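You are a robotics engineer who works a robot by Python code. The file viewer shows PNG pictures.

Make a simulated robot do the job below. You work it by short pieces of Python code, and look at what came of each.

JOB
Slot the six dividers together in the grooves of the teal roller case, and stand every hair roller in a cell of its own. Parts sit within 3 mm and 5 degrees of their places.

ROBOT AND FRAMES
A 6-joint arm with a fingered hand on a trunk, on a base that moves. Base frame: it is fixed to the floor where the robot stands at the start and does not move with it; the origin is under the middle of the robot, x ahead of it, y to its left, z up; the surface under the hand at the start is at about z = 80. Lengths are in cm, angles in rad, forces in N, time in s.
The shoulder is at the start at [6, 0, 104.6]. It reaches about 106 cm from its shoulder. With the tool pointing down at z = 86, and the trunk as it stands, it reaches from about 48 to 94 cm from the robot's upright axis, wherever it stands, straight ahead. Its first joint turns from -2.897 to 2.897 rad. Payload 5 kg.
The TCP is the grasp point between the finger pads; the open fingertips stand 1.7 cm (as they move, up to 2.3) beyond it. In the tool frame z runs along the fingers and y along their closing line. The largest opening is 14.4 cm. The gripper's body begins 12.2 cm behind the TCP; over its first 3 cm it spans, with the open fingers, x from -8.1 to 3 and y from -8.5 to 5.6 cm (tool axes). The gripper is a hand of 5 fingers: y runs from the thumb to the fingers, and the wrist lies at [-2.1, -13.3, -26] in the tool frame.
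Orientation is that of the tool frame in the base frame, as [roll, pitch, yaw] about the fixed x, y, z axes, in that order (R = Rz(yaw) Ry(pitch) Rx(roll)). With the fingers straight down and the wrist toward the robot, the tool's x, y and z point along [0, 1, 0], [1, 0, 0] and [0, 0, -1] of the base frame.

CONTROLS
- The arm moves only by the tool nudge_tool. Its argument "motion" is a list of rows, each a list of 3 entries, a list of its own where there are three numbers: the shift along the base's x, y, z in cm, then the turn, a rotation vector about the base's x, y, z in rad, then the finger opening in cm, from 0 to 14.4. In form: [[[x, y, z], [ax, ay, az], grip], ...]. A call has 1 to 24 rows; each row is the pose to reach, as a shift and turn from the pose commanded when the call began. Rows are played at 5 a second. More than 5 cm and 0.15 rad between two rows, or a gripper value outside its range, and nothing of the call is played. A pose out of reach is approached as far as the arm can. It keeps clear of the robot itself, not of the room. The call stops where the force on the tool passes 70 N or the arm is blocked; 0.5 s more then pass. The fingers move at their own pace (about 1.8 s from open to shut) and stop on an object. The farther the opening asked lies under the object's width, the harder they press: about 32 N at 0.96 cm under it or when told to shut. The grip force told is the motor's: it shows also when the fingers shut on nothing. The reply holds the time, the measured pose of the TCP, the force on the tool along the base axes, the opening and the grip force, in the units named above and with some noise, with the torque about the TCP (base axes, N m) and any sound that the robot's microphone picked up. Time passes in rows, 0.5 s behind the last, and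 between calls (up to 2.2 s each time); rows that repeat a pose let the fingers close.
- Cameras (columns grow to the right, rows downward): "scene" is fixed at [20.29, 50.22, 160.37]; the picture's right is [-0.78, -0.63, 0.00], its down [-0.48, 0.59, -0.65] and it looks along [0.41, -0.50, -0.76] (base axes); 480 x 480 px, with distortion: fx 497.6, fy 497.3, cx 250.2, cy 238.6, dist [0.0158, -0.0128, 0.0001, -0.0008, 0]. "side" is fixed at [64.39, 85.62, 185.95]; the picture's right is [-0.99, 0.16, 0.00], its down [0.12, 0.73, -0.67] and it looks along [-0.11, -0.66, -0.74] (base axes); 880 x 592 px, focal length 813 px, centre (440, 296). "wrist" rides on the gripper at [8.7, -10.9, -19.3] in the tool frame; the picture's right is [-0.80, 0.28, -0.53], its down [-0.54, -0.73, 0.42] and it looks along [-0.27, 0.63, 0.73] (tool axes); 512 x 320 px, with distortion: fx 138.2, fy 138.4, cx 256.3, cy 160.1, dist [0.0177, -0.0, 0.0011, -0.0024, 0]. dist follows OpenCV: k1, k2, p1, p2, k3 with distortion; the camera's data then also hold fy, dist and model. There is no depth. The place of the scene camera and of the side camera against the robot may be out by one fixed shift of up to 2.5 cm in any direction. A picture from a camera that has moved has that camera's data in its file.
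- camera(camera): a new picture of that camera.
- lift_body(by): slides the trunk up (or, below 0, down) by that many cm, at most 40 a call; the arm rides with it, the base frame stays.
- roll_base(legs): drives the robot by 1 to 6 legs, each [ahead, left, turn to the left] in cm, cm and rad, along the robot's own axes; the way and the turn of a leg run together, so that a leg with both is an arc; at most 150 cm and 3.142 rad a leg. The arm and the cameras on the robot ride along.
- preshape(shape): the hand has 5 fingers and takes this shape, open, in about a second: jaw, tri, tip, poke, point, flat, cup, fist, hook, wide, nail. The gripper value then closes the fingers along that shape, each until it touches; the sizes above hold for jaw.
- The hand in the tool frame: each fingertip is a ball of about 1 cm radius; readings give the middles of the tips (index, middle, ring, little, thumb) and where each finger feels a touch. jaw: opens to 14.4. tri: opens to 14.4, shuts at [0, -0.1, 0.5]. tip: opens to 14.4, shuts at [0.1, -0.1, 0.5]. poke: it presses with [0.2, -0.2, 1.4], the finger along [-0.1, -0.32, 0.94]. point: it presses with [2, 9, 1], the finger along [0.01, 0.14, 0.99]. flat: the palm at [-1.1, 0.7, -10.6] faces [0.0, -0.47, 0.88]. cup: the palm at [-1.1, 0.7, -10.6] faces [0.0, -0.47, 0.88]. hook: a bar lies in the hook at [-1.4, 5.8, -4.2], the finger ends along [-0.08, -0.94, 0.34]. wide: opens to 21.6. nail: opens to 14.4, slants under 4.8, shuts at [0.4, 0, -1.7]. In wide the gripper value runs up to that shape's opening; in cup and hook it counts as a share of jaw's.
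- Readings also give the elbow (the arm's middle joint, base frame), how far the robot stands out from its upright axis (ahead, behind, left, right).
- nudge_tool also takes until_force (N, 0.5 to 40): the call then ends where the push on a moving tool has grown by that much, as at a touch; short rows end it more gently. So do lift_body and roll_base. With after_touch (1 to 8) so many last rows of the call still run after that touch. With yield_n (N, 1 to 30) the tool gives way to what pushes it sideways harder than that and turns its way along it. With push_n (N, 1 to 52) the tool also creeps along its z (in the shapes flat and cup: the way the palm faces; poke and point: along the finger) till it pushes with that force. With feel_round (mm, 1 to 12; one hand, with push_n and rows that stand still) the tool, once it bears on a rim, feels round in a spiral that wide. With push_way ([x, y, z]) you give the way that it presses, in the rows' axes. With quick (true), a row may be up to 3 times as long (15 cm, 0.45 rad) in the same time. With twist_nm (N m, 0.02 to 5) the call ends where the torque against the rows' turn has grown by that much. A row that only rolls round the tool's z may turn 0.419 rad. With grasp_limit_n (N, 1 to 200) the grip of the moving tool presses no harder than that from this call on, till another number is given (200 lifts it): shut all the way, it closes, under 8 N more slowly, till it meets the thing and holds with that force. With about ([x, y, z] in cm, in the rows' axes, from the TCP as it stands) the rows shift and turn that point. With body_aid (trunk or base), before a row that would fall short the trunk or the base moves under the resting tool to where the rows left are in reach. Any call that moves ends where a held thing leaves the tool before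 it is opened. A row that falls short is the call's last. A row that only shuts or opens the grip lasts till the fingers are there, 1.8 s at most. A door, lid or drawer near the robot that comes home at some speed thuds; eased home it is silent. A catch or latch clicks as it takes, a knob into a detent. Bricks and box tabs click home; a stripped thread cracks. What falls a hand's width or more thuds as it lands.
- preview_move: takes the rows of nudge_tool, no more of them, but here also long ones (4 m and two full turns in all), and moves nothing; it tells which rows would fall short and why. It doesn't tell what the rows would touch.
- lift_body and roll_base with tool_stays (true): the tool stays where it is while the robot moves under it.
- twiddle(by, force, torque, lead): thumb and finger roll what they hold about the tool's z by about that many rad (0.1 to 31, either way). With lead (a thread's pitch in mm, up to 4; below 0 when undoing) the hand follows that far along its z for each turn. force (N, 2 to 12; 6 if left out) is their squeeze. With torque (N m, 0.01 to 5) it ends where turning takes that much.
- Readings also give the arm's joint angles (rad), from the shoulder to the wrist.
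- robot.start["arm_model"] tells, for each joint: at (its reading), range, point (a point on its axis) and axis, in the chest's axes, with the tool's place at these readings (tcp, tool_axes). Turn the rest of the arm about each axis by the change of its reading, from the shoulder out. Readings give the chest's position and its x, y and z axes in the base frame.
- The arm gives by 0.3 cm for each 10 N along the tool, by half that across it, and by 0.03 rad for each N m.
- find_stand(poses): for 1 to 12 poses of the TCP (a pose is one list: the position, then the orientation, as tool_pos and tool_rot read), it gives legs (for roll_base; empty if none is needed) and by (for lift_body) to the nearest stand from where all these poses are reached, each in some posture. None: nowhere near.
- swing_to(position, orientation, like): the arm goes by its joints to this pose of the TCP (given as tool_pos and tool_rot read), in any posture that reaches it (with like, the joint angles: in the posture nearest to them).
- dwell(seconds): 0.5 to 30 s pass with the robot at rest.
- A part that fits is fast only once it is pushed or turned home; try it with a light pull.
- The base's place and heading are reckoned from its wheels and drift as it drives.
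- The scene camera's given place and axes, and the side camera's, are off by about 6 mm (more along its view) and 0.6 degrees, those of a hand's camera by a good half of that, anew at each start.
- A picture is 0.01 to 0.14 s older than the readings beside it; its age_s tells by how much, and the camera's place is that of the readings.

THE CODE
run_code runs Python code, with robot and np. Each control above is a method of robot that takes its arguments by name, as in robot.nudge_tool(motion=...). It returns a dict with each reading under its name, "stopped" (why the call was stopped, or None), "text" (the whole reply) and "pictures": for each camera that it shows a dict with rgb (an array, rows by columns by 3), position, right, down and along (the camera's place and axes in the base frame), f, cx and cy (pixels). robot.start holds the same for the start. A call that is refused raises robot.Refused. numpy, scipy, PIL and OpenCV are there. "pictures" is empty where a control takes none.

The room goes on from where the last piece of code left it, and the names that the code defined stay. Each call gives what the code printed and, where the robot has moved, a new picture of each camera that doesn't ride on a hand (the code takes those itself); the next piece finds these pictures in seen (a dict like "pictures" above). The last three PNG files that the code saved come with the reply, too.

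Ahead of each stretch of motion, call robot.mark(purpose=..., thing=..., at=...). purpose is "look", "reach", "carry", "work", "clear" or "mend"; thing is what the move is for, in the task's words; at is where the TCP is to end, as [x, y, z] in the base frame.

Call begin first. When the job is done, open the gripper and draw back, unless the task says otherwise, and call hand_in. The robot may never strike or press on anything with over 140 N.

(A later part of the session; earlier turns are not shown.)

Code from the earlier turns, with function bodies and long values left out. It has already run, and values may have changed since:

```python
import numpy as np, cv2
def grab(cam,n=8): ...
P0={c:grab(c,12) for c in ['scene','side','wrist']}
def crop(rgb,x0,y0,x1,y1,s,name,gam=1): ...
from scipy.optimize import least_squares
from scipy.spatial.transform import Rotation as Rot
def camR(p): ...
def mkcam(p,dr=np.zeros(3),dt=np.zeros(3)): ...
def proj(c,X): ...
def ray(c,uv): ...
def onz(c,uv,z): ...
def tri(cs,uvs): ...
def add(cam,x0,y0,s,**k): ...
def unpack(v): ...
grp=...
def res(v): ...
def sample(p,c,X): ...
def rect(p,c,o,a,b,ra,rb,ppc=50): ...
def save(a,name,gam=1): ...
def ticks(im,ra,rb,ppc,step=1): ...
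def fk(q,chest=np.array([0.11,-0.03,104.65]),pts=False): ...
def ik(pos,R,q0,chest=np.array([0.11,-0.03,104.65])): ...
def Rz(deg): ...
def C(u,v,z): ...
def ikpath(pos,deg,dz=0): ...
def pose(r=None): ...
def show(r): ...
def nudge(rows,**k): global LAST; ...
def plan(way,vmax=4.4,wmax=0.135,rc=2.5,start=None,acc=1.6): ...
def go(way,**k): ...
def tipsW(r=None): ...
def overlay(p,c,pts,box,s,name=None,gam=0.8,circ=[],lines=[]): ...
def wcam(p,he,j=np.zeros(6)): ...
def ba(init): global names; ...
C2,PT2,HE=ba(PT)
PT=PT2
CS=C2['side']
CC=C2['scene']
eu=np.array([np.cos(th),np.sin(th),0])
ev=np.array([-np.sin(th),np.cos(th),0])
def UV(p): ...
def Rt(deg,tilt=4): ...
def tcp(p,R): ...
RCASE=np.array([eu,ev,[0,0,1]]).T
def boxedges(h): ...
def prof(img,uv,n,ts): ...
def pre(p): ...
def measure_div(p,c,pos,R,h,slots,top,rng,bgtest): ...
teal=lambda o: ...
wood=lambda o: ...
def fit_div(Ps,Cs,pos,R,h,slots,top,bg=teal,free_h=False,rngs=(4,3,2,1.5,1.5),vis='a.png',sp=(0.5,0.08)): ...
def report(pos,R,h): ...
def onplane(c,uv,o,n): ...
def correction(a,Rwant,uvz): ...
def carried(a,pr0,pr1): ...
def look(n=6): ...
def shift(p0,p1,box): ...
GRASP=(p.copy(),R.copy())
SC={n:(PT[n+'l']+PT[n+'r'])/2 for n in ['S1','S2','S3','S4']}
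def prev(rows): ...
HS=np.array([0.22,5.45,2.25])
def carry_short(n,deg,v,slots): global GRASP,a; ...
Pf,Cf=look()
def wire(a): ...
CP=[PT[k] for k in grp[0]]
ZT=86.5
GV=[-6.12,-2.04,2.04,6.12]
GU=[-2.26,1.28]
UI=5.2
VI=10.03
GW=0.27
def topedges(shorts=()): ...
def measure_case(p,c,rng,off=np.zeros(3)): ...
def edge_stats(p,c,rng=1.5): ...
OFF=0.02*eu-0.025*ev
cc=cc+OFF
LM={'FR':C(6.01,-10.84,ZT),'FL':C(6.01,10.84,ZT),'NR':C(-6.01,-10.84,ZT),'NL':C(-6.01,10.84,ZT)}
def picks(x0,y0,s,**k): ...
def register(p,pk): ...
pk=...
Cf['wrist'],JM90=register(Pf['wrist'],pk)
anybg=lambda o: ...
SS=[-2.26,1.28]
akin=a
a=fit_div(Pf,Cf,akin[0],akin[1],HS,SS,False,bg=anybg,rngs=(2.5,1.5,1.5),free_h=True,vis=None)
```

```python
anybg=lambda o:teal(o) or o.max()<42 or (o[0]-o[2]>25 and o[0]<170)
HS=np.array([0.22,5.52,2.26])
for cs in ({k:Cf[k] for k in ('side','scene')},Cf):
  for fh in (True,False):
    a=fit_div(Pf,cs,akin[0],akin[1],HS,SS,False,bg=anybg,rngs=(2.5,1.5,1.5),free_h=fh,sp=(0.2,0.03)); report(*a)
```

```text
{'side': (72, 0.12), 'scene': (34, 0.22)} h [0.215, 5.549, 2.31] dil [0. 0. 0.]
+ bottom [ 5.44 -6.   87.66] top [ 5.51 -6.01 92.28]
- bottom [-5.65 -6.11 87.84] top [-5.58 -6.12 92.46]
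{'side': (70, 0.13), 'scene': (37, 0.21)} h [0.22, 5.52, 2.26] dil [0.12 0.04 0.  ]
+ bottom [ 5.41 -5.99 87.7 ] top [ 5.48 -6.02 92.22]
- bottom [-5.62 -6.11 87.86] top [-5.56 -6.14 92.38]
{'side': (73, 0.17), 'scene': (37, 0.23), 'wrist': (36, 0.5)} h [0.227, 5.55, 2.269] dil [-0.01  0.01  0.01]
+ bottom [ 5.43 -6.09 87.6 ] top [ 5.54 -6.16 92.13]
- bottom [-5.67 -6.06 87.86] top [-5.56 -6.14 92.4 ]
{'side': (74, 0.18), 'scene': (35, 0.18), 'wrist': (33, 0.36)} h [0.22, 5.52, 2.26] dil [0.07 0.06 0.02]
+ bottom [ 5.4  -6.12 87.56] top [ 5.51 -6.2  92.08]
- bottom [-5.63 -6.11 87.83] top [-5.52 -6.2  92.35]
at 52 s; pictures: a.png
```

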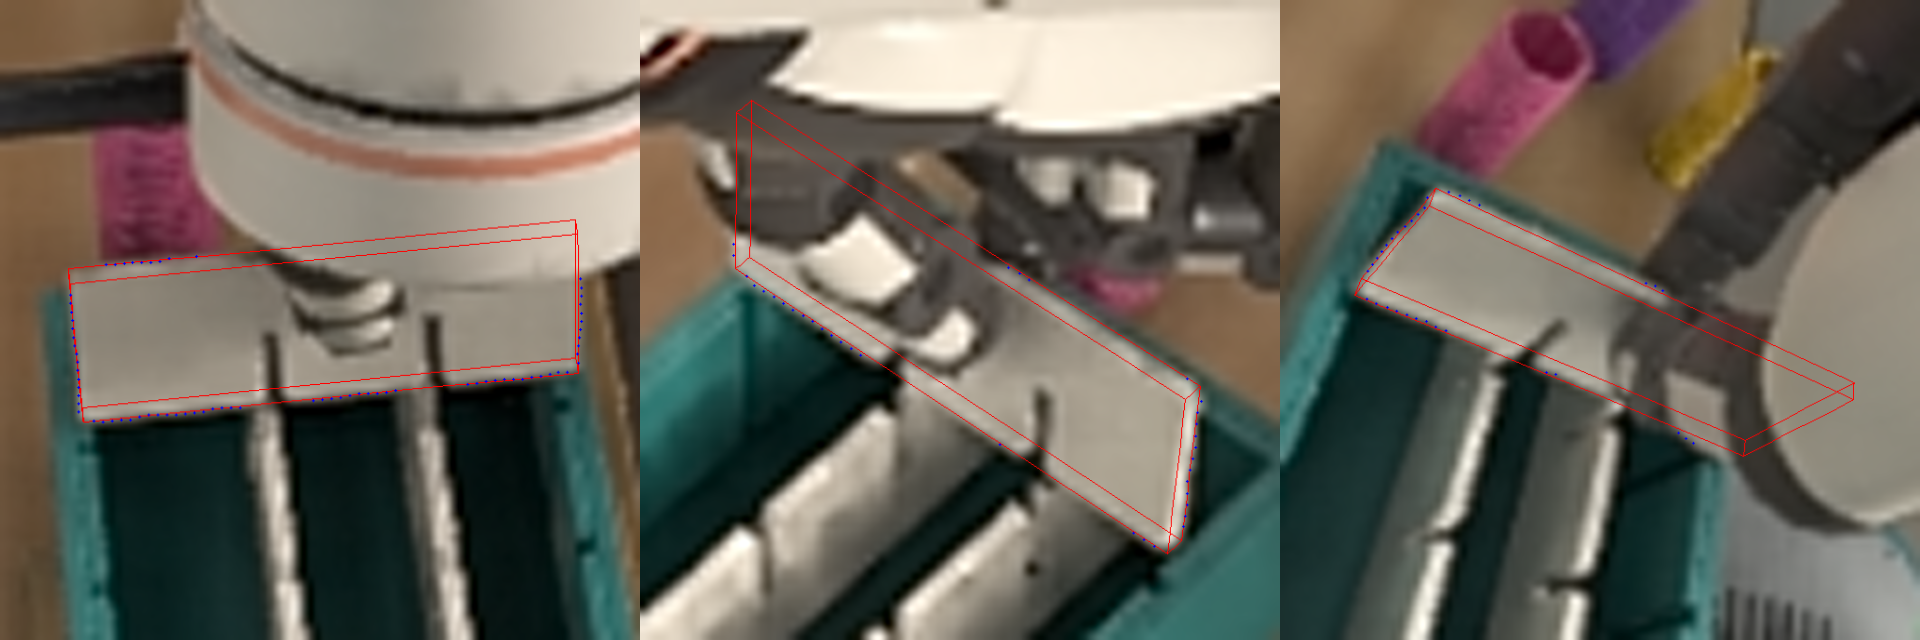

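```python
def avg(a1,a2): return ((a1[0]+a2[0])/2,Rot.from_matrix([a1[1],a2[1]]).mean().as_matrix(),a1[2])
def fit_short(Pf,Cf,a0,slots=SS,rngs=(2.5,1.5,1.5),sp=(0.2,0.03)):
    a1=fit_div(Pf,{k:Cf[k] for k in ('side','scene')},a0[0],a0[1],HS,slots,False,bg=anybg,rngs=rngs,sp=sp,vis=None); report(*a1)
    a2=fit_div(Pf,Cf,a0[0],a0[1],HS,slots,False,bg=anybg,rngs=rngs,sp=sp); report(*a2)
    return avg(a1,a2)
a=fit_short(Pf,Cf,akin)
RW=Rz(-90)@RCASE
p,R=pose(); d,w=correction(a,RW,(0,GV[0],86.95)); print(d,np.degrees(w))
dz=np.array([0,0,d[2]]); dh=d-dz
robot.mark(purpose='carry',thing='short divider',at=(p+d+[0,0,-5]).tolist())
nudge([[dh*.7+dz*.1,w*.7,0],[dh+dz*.45,w,0],[dh+dz*.8,w,0],[d,w,0]])
a0=carried(a,(p,R),pose()); report(*a0)
Pf,Cf=look(); Cf['wrist']=wcam(Pf['wrist'],HE,JM90); a=fit_short(Pf,Cf,a0)
overlay(Pf['side'],CS,[LM['f1'],LM['n1']],(378,290,468,350),14,'b.png',gam=.7)
_=overlay(Pf['wrist'],Cf['wrist'],list(LM.values()),(180,155,280,255),12,'c.png',gam=.7)
```

```text
{'side': (70, 0.13), 'scene': (37, 0.21)} h [0.22, 5.52, 2.26] dil [0.12 0.04 0.  ]
+ bottom [ 5.41 -5.99 87.7 ] top [ 5.48 -6.02 92.22]
- bottom [-5.62 -6.11 87.86] top [-5.56 -6.14 92.38]
{'side': (74, 0.18), 'scene': (35, 0.18), 'wrist': (33, 0.36)} h [0.22, 5.52, 2.26] dil [0.07 0.06 0.02]
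+ bottom [ 5.4  -6.12 87.56] top [ 5.51 -6.2  92.08]
- bottom [-5.63 -6.11 87.83] top [-5.52 -6.2  92.35]
[ 0.03  0.02 -0.8 ] [-0.8  -1.09 -0.3 ]
t 53.2 pos [52.66, 1.69, 90.77] rot [3.029, -0.019, -0.172] F [0.2, 0.4, -0.3] T [0.01, 0.02, 0.02] open 0.38 grip 30.2 stop None
   idx [0.26, 1.06, 0.54] thumb [0.11, -0.81, 0.27] q [-0.368, 0.192, 0.0, 1.756, -1.293, 1.983, 1.576] chest z 92.55
   > touch: [[0.21, 0.32, 0.37], -, -, -, [0.17, -0.07, 0.44]]
   > joints allow a turn about the tool's z of: [2.094, -1.745]
+ bottom [ 5.69 -6.17 86.76] top [ 5.7  -6.2  91.28]
- bottom [-5.35 -6.11 86.78] top [-5.34 -6.13 91.3 ]
{'side': (63, 0.14), 'scene': (42, 0.19)} h [0.22, 5.52, 2.26] dil [ 0.07 -0.02  0.  ]
+ bottom [ 5.66 -5.93 87.07] top [ 5.56 -5.92 91.59]
- bottom [-5.38 -6.02 86.83] top [-5.48 -6.02 91.35]
{'side': (64, 0.19), 'scene': (42, 0.2), 'wrist': (50, 0.22)} h [0.22, 5.52, 2.26] dil [-0.01  0.02  0.13]
+ bottom [ 5.68 -6.21 86.71] top [ 5.68 -6.25 91.23]
- bottom [-5.36 -6.07 86.73] top [-5.36 -6.11 91.25]
at 53 s; pictures: scene, side, a.png, b.png, c.png
```

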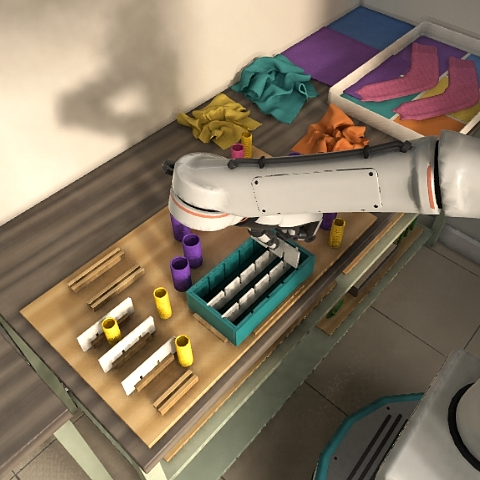

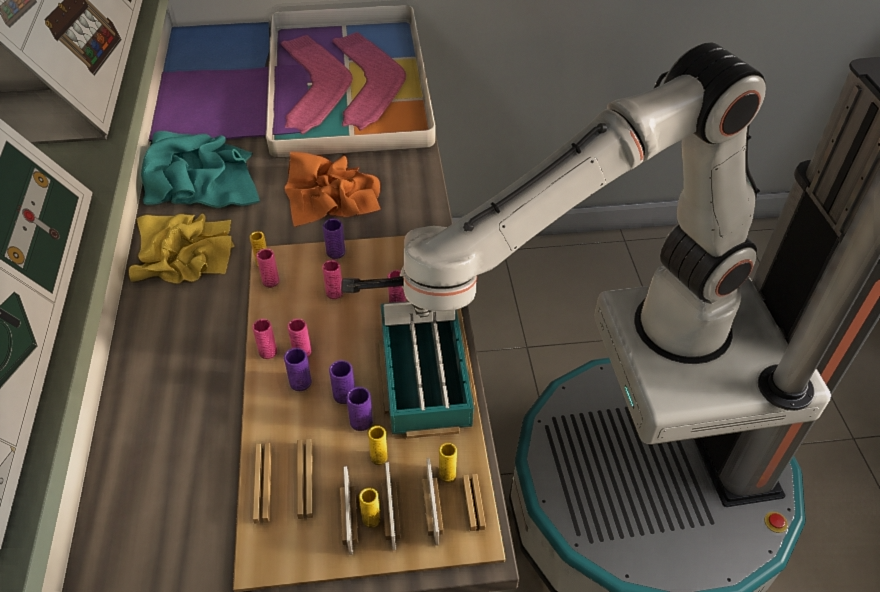

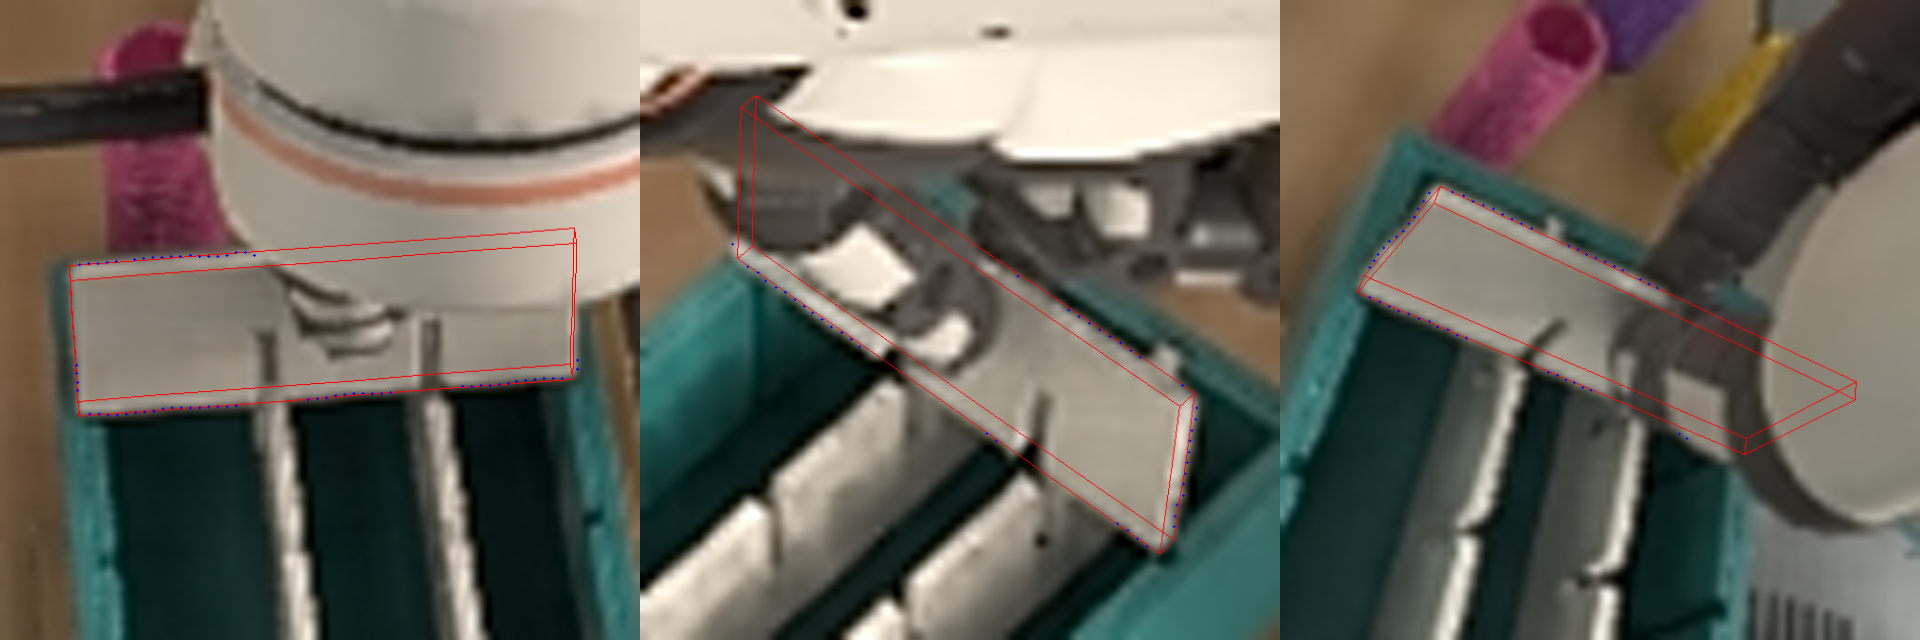

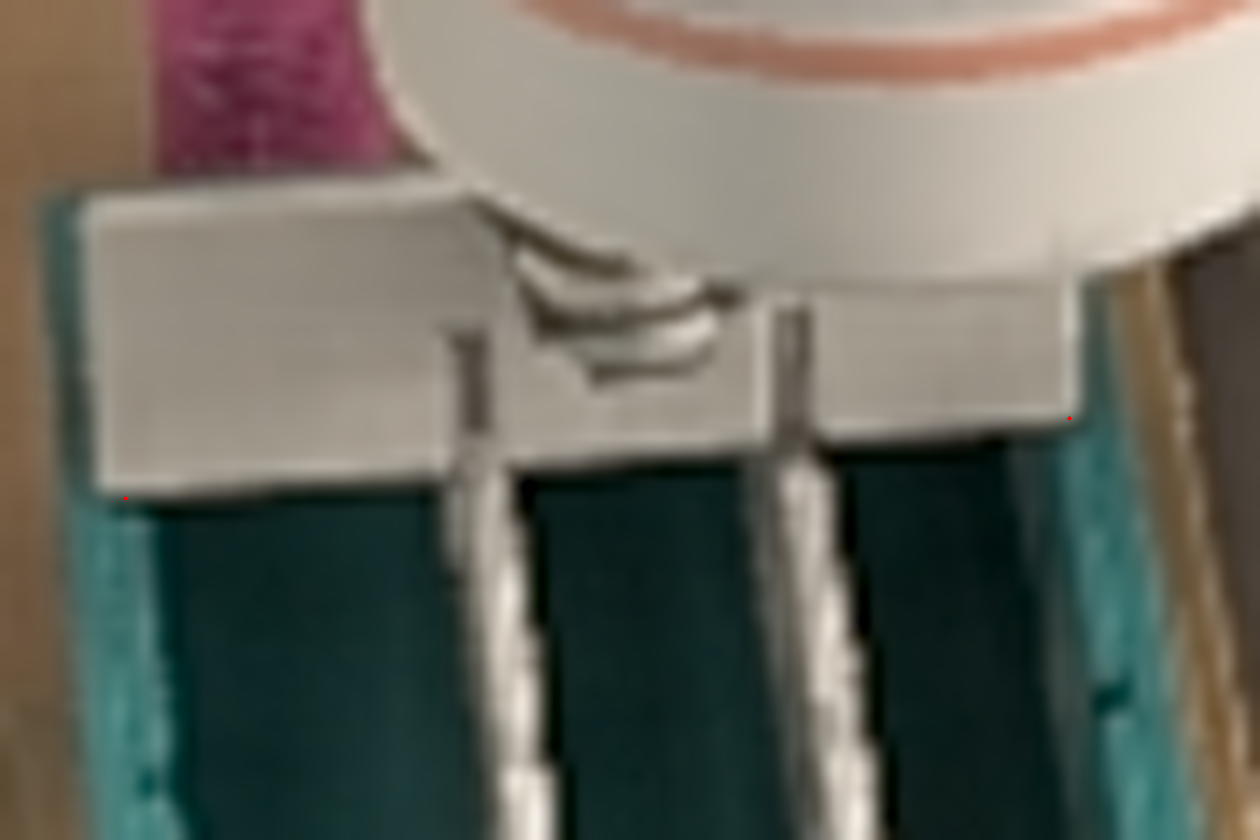

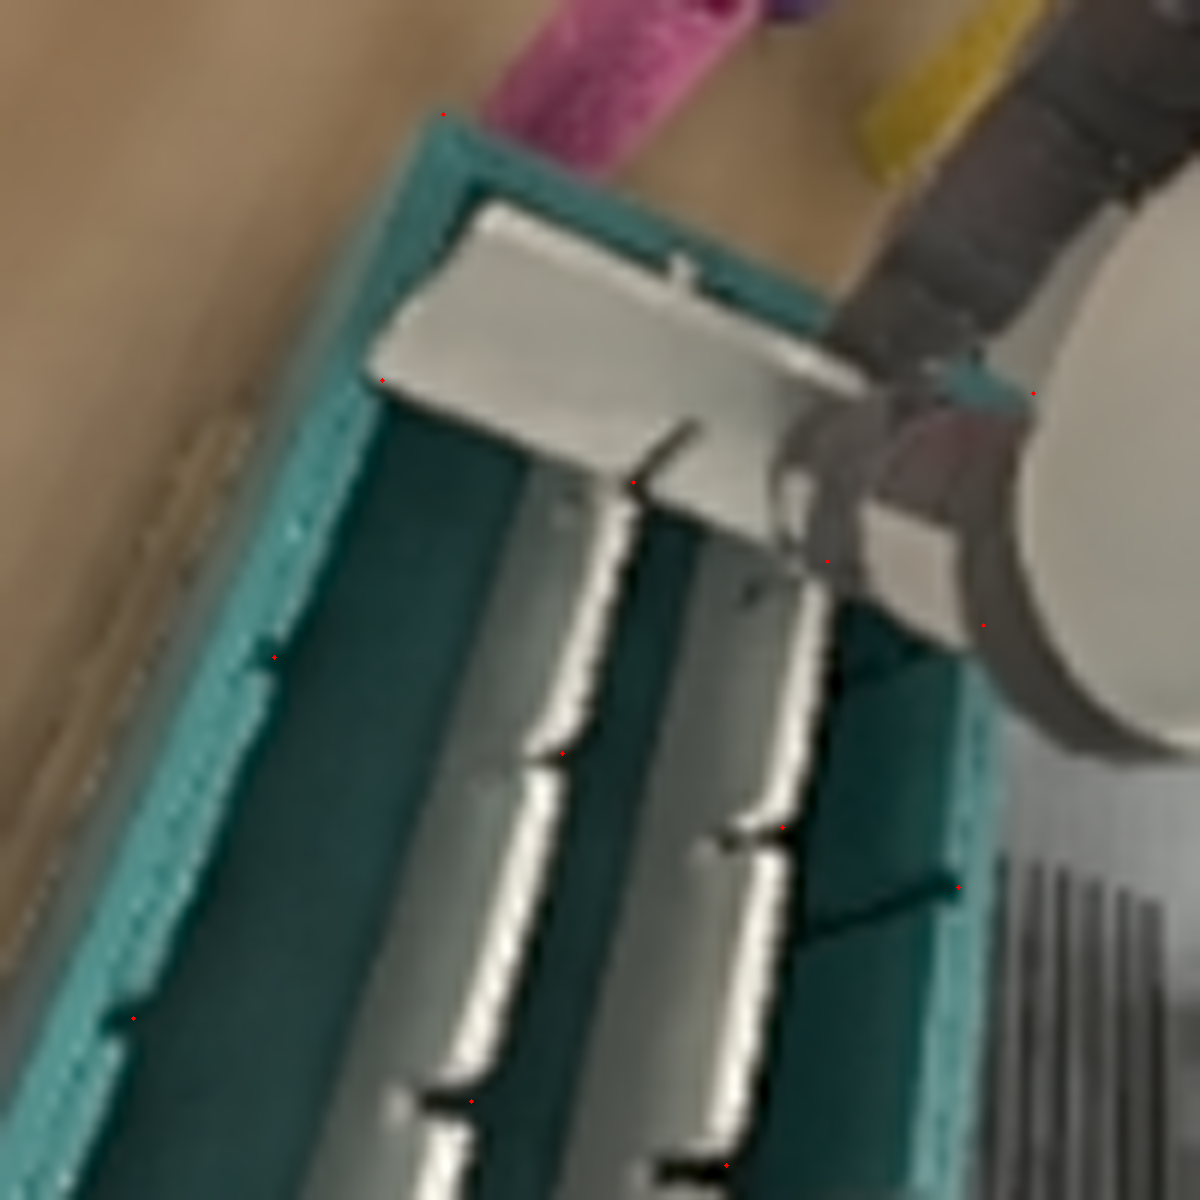

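```python
pk=picks(180,155,12,FR=(432,112),f2=(262,655),f3=(120,1018),F2=(550,760),F3=(462,1105),N2=(772,835),N3=(715,1170),n2=(945,887),F1=(622,487),N1=(812,572))
Cf['wrist'],J2=register(Pf['wrist'],pk)
a=fit_short(Pf,Cf,a0)
p,R=pose(); d=-0.15*eu; w=np.array([0,0,np.radians(0.35)])
nudge([[d,w,0],[d,w,0]]+[[d+[0,0,-z],w,0] for z in np.arange(0.12,1.21,0.12)],until_force=3)
a0=carried(a,(p,R),pose()); report(*a0)
Pf,Cf=look(); Cf['wrist']=wcam(Pf['wrist'],HE,J2); a=fit_short(Pf,Cf,a0)
overlay(Pf['side'],CS,[LM['f1'],LM['n1']],(378,290,468,350),14,'b.png',gam=.7)
_=overlay(Pf['wrist'],Cf['wrist'],list(LM.values()),(180,155,280,255),12,'c.png',gam=.7)
```

```text
reg [-0.08  0.23 -0.09] [-0.13  0.08 -0.01] rms 0.27
{'side': (63, 0.14), 'scene': (42, 0.19)} h [0.22, 5.52, 2.26] dil [ 0.07 -0.02  0.  ]
+ bottom [ 5.66 -5.93 87.07] top [ 5.56 -5.92 91.59]
- bottom [-5.38 -6.02 86.83] top [-5.48 -6.02 91.35]
{'side': (65, 0.22), 'scene': (43, 0.36), 'wrist': (56, 0.41)} h [0.22, 5.52, 2.26] dil [-0.08 -0.01  0.04]
+ bottom [ 5.58 -6.37 86.53] top [ 5.67 -6.49 91.04]
- bottom [-5.46 -6.01 86.76] top [-5.36 -6.12 91.28]
t 55.3 pos [52.5, 1.85, 90.32] rot [3.028, -0.016, -0.161] F [-0.2, 0.9, -0.7] T [0.03, 0.02, 0.03] open 0.38 grip 30.0 stop stopped in row 8: the force on the tool changed by as much as was asked; the commanded pose now lies on the row's line, as far along as the tool got
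   idx [0.26, 1.06, 0.54] thumb [0.11, -0.81, 0.27] q [-0.374, 0.187, 0.0, 1.773, -1.286, 1.967, 1.587] chest z 92.55
   > touch: [[0.17, 0.34, 0.49], -, -, -, [0.22, 0.0, 0.39]]
   > joints allow a turn about the tool's z of: [2.094, -1.745]
   > stopped in row 8: the force on the tool changed by as much as was asked; the commanded pose now lies on the row's line, as far along as the tool got
+ bottom [ 5.44 -5.93 86.33] top [ 5.45 -5.98 90.85]
- bottom [-5.6  -5.92 86.36] top [-5.59 -5.97 90.88]
{'side': (67, 0.18), 'scene': (46, 0.19)} h [0.22, 5.52, 2.26] dil [0.1  0.05 0.  ]
+ bottom [ 5.45 -5.9  86.57] top [ 5.38 -5.88 91.09]
- bottom [-5.59 -6.02 86.39] top [-5.66 -6.   90.91]
{'side': (66, 0.3), 'scene': (49, 0.38), 'wrist': (57, 0.59)} h [0.22, 5.52, 2.26] dil [-0.05 -0.02 -0.02]
+ bottom [ 5.29 -6.37 86.  ] top [ 5.45 -6.52 90.51]
- bottom [-5.73 -5.94 86.4 ] top [-5.58 -6.09 90.91]
at 55 s; pictures: scene, side, a.png, b.png, c.png
```

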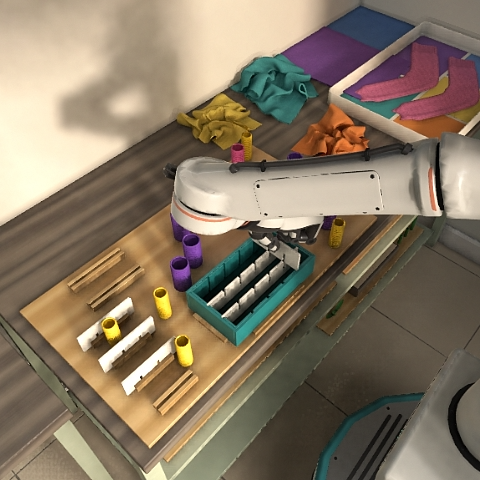

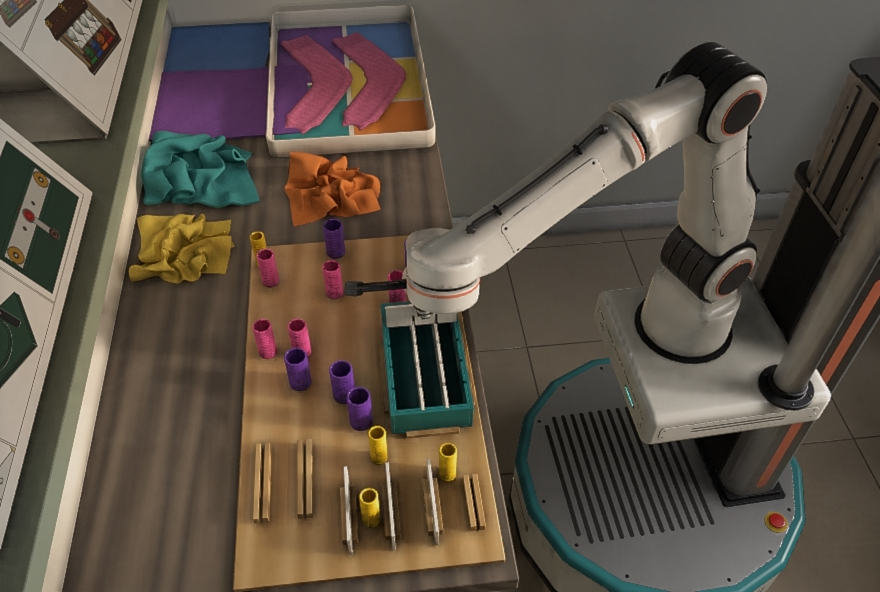

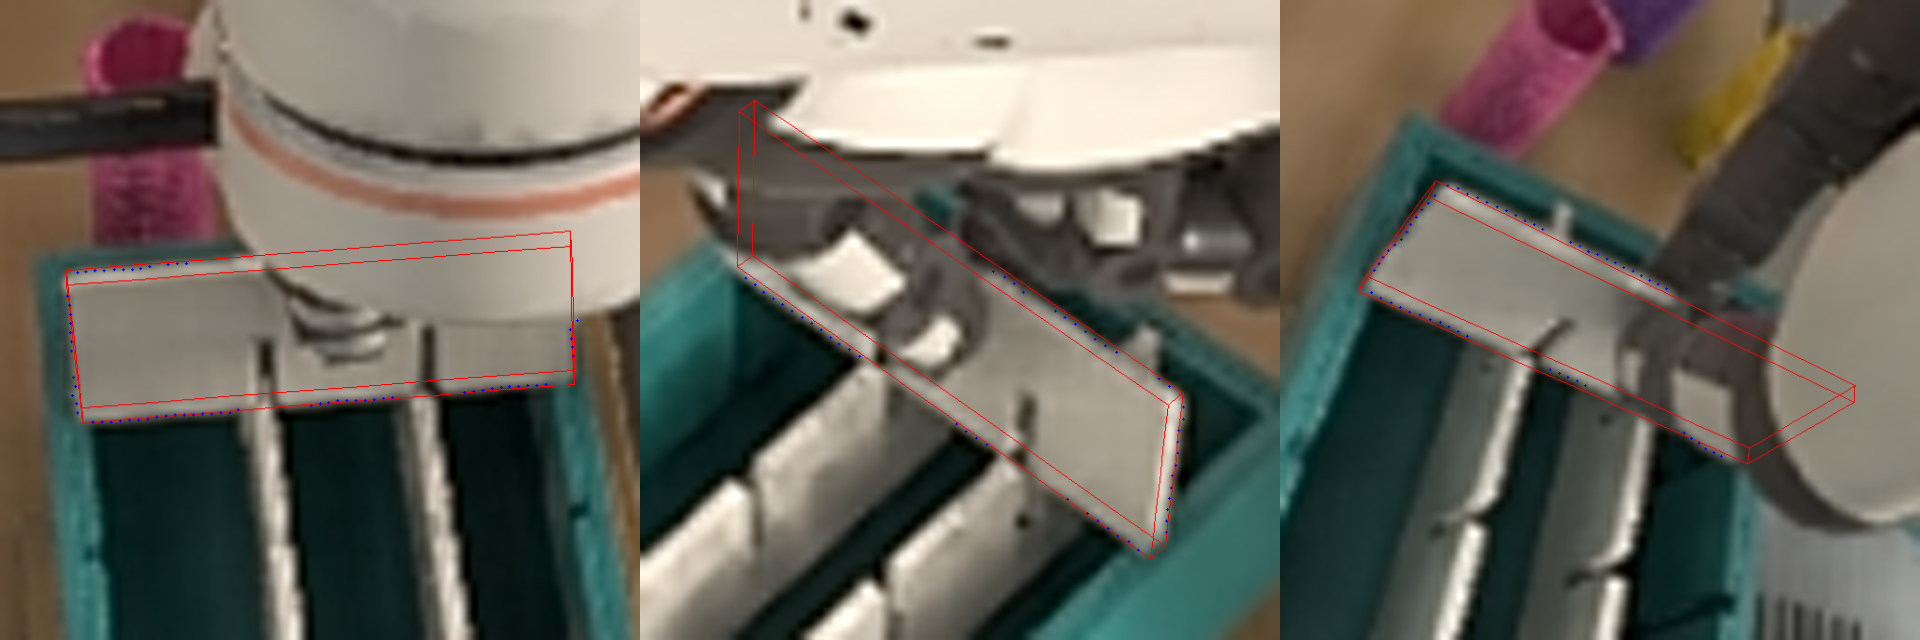

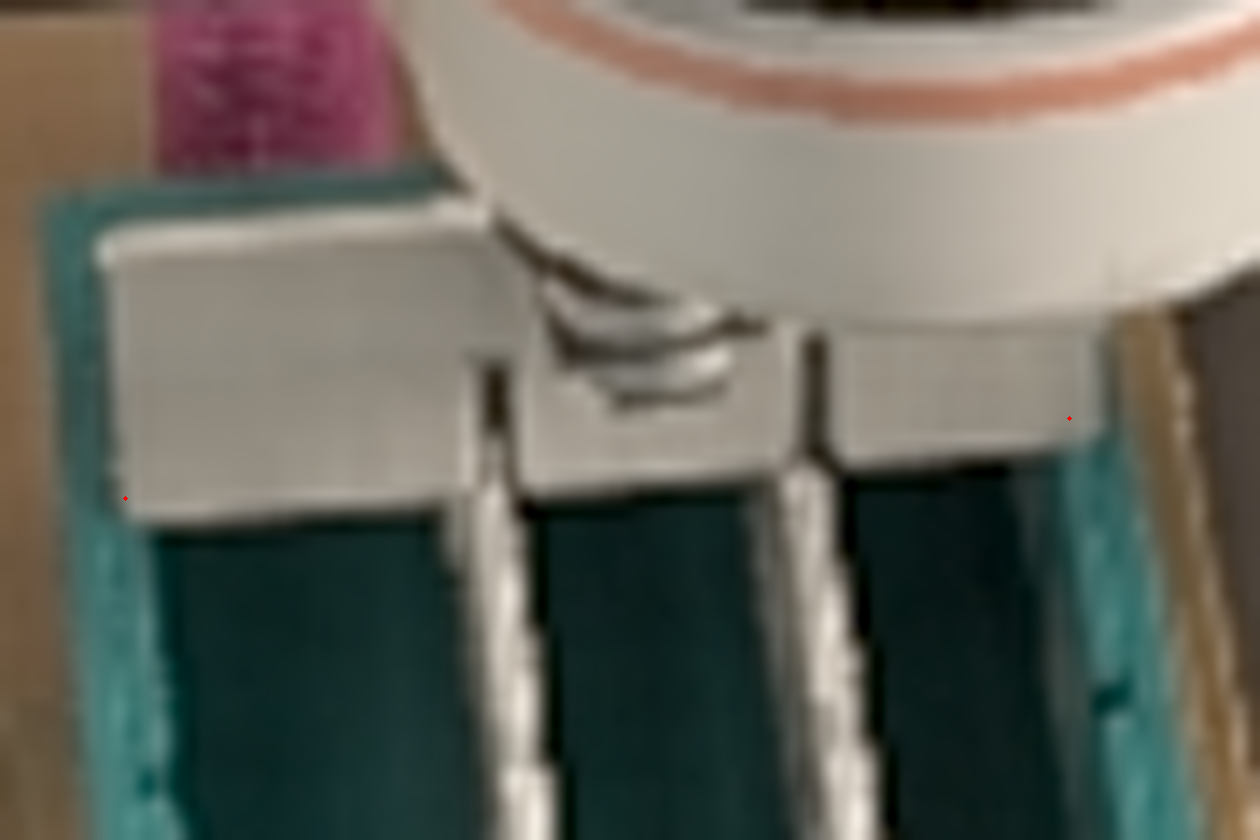

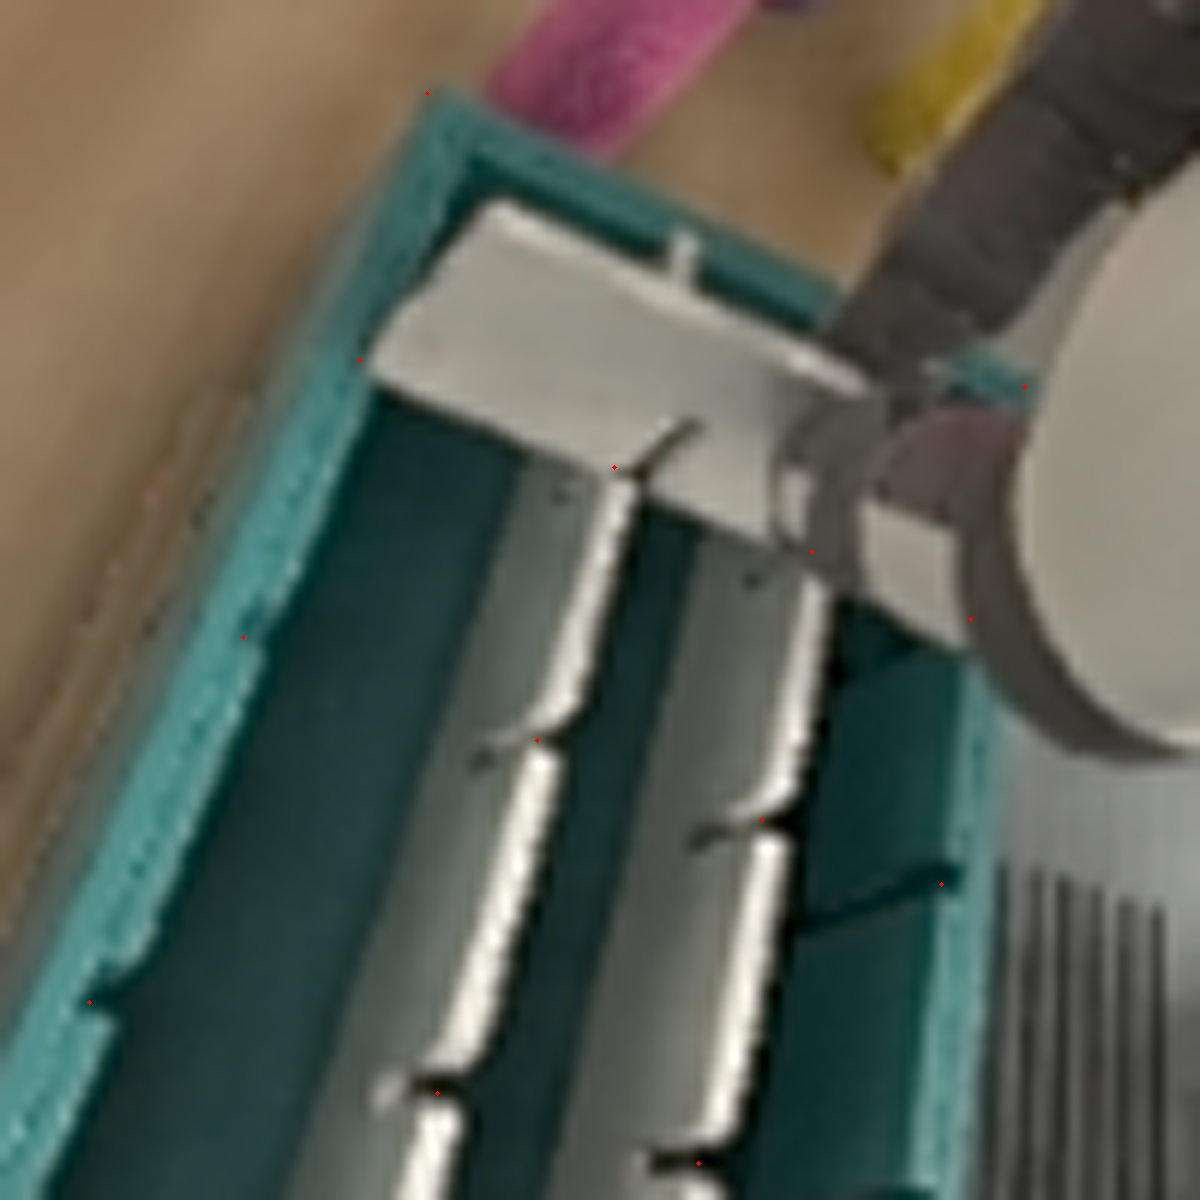

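```python
def fit2(Pf,a0,slots=SS,vis='a.png',rngs=(2.5,1.5,1.5)):
    a1=fit_div(Pf,{'side':CS,'scene':CC},a0[0],a0[1],HS,slots,False,bg=anybg,rngs=rngs,sp=(0.1,0.012),vis=vis); report(*a1); return a1
a0=(C(-0.07,-5.95,86.48+HS[2]),RW,HS); a=fit2(Pf,a0)
p,R=pose(); d=0.07*eu-0.17*ev+[0,0,0.15]
robot.mark(purpose='mend',thing='short divider',at=(p+d).tolist())
nudge([[d,[0,0,0],0]]*5)
a0=carried(a,(p,R),pose()); report(*a0)
Pf,Cf=look(); a=fit2(Pf,a0)
_=overlay(Pf['side'],CS,[LM['f1'],LM['n1']],(378,290,468,350),14,'b.png',gam=.7)
```

```text
{'side': (67, 0.17), 'scene': (47, 0.21)} h [0.22, 5.52, 2.26] dil [0.1  0.05 0.  ]
+ bottom [ 5.44 -5.92 86.54] top [ 5.39 -5.91 91.06]
- bottom [-5.6  -6.01 86.4 ] top [-5.65 -6.   90.92]
t 56.3 pos [52.43, 1.51, 90.59] rot [3.028, -0.016, -0.161] F [1.5, -0.2, -0.6] T [-0.02, 0.0, -0.04] open 0.38 grip 29.8 stop None
   idx [0.26, 1.06, 0.54] thumb [0.11, -0.81, 0.27] q [-0.368, 0.183, 0.0, 1.773, -1.288, 1.965, 1.583] chest z 92.55
   > mean force: [-0.23, -0.08, -0.22]
   > touch: [[0.18, 0.37, 0.47], -, -, -, [0.25, -0.12, 0.38]]
   > joints allow a turn about the tool's z of: [2.094, -1.745]
+ bottom [ 5.39 -6.27 86.81] top [ 5.33 -6.25 91.33]
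- bottom [-5.65 -6.35 86.67] top [-5.71 -6.34 91.19]
{'side': (64, 0.14), 'scene': (44, 0.18)} h [0.22, 5.52, 2.26] dil [0.09 0.04 0.  ]
+ bottom [ 5.49 -6.22 86.63] top [ 5.44 -6.21 91.15]
- bottom [-5.55 -6.22 86.51] top [-5.6  -6.21 91.03]
at 56 s; pictures: scene, side, a.png, b.png
```

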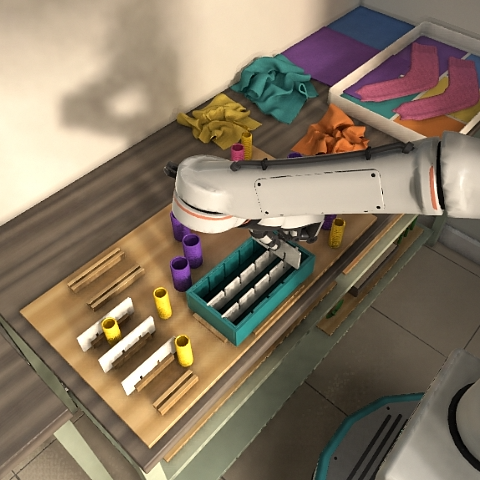

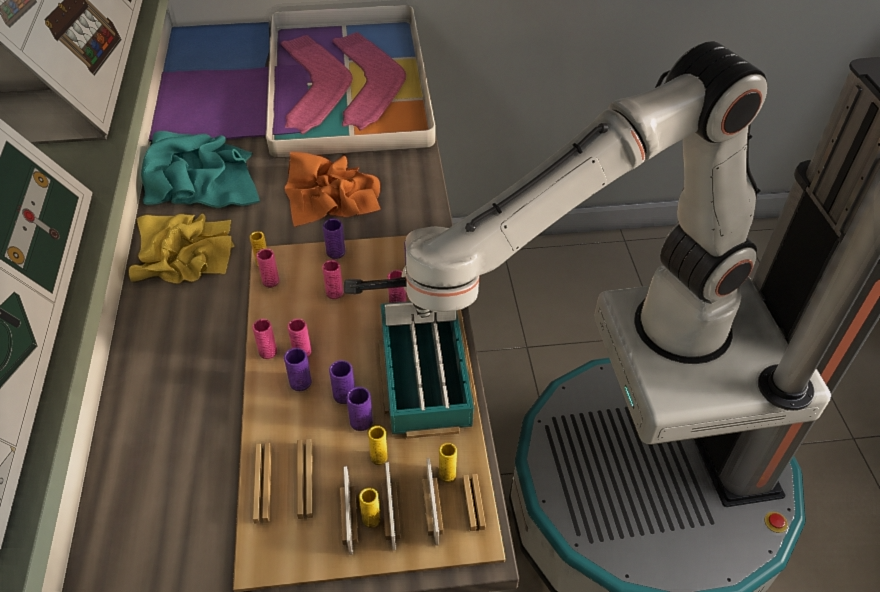

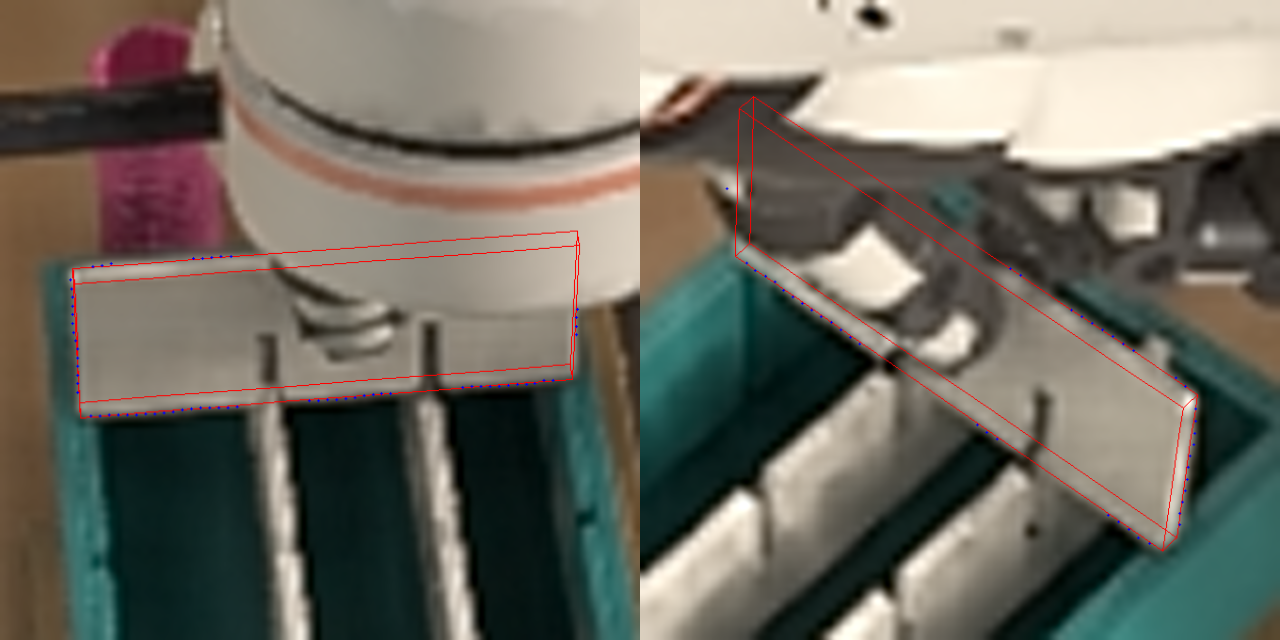

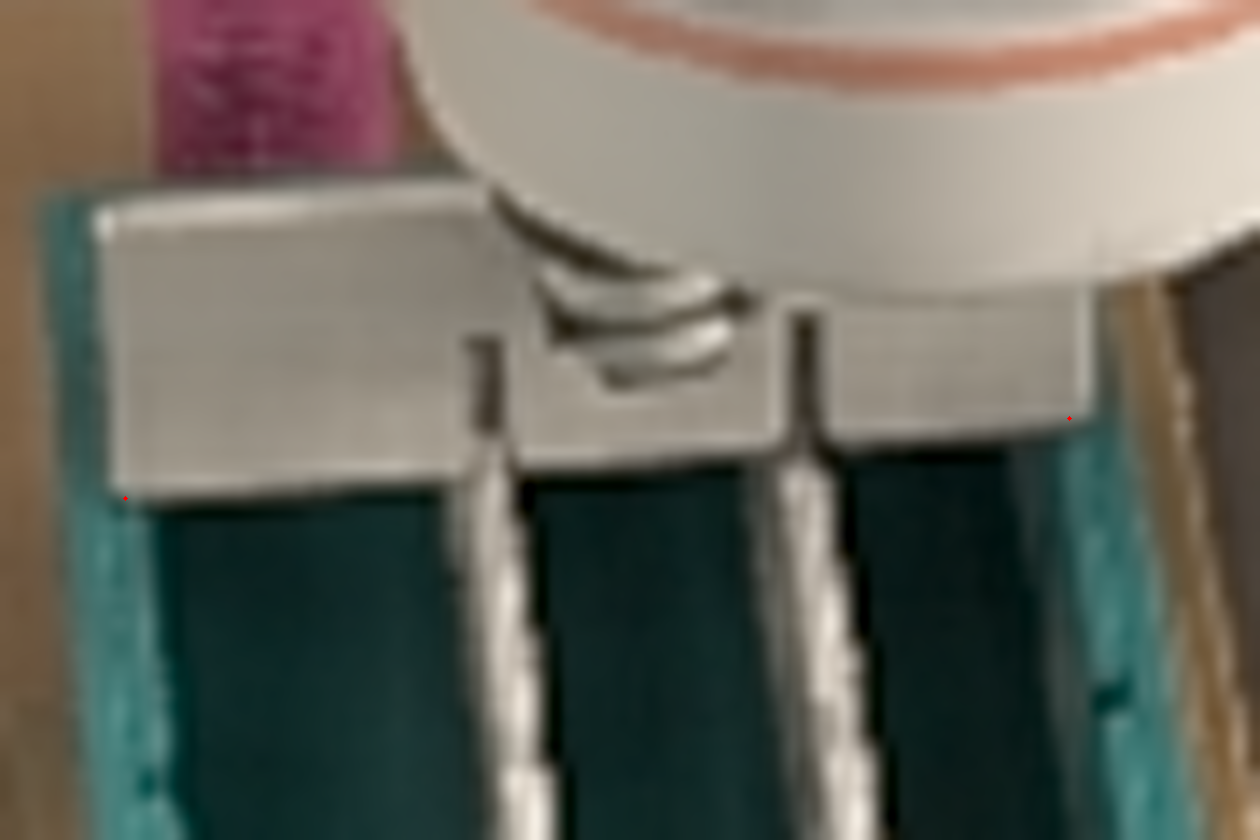

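```python
p,R=pose()
robot.mark(purpose='carry',thing='short divider',at=(p+[0,0,-4.6]).tolist())
nudge([[[0,0,-z],[0,0,0],0] for z in np.arange(0.12,1.21,0.12)],until_force=4)
a0=carried(a,(p,R),pose()); report(*a0)
Pf,Cf=look(); a=fit2(Pf,a0)
_=overlay(Pf['side'],CS,[LM['f1'],LM['n1']],(378,290,468,350),14,'b.png',gam=.7)
```

```text
t 58.7 pos [52.34, 1.62, 89.33] rot [3.028, -0.016, -0.161] F [1.1, 0.1, -0.2] T [-0.02, -0.02, 0.03] open 0.38 grip 30.1 stop None
   idx [0.26, 1.06, 0.54] thumb [0.11, -0.81, 0.27] q [-0.37, 0.194, 0.0, 1.789, -1.272, 1.936, 1.614] chest z 92.55
   > touch: [[0.19, 0.42, 0.43], -, -, -, [0.23, -0.1, 0.39]]
   > joints allow a turn about the tool's z of: [2.094, -1.745]
+ bottom [ 5.4  -6.12 85.37] top [ 5.35 -6.1  89.89]
- bottom [-5.64 -6.12 85.25] top [-5.69 -6.1  89.77]
{'side': (24, 0.14), 'scene': (33, 0.21)} h [0.22, 5.52, 2.26] dil [0.08 0.05 0.  ]
+ bottom [ 5.67 -6.13 85.61] top [ 5.48 -6.13 90.13]
- bottom [-5.36 -6.3  85.15] top [-5.55 -6.31 89.67]
at 59 s; pictures: scene, side, a.png, b.png
```

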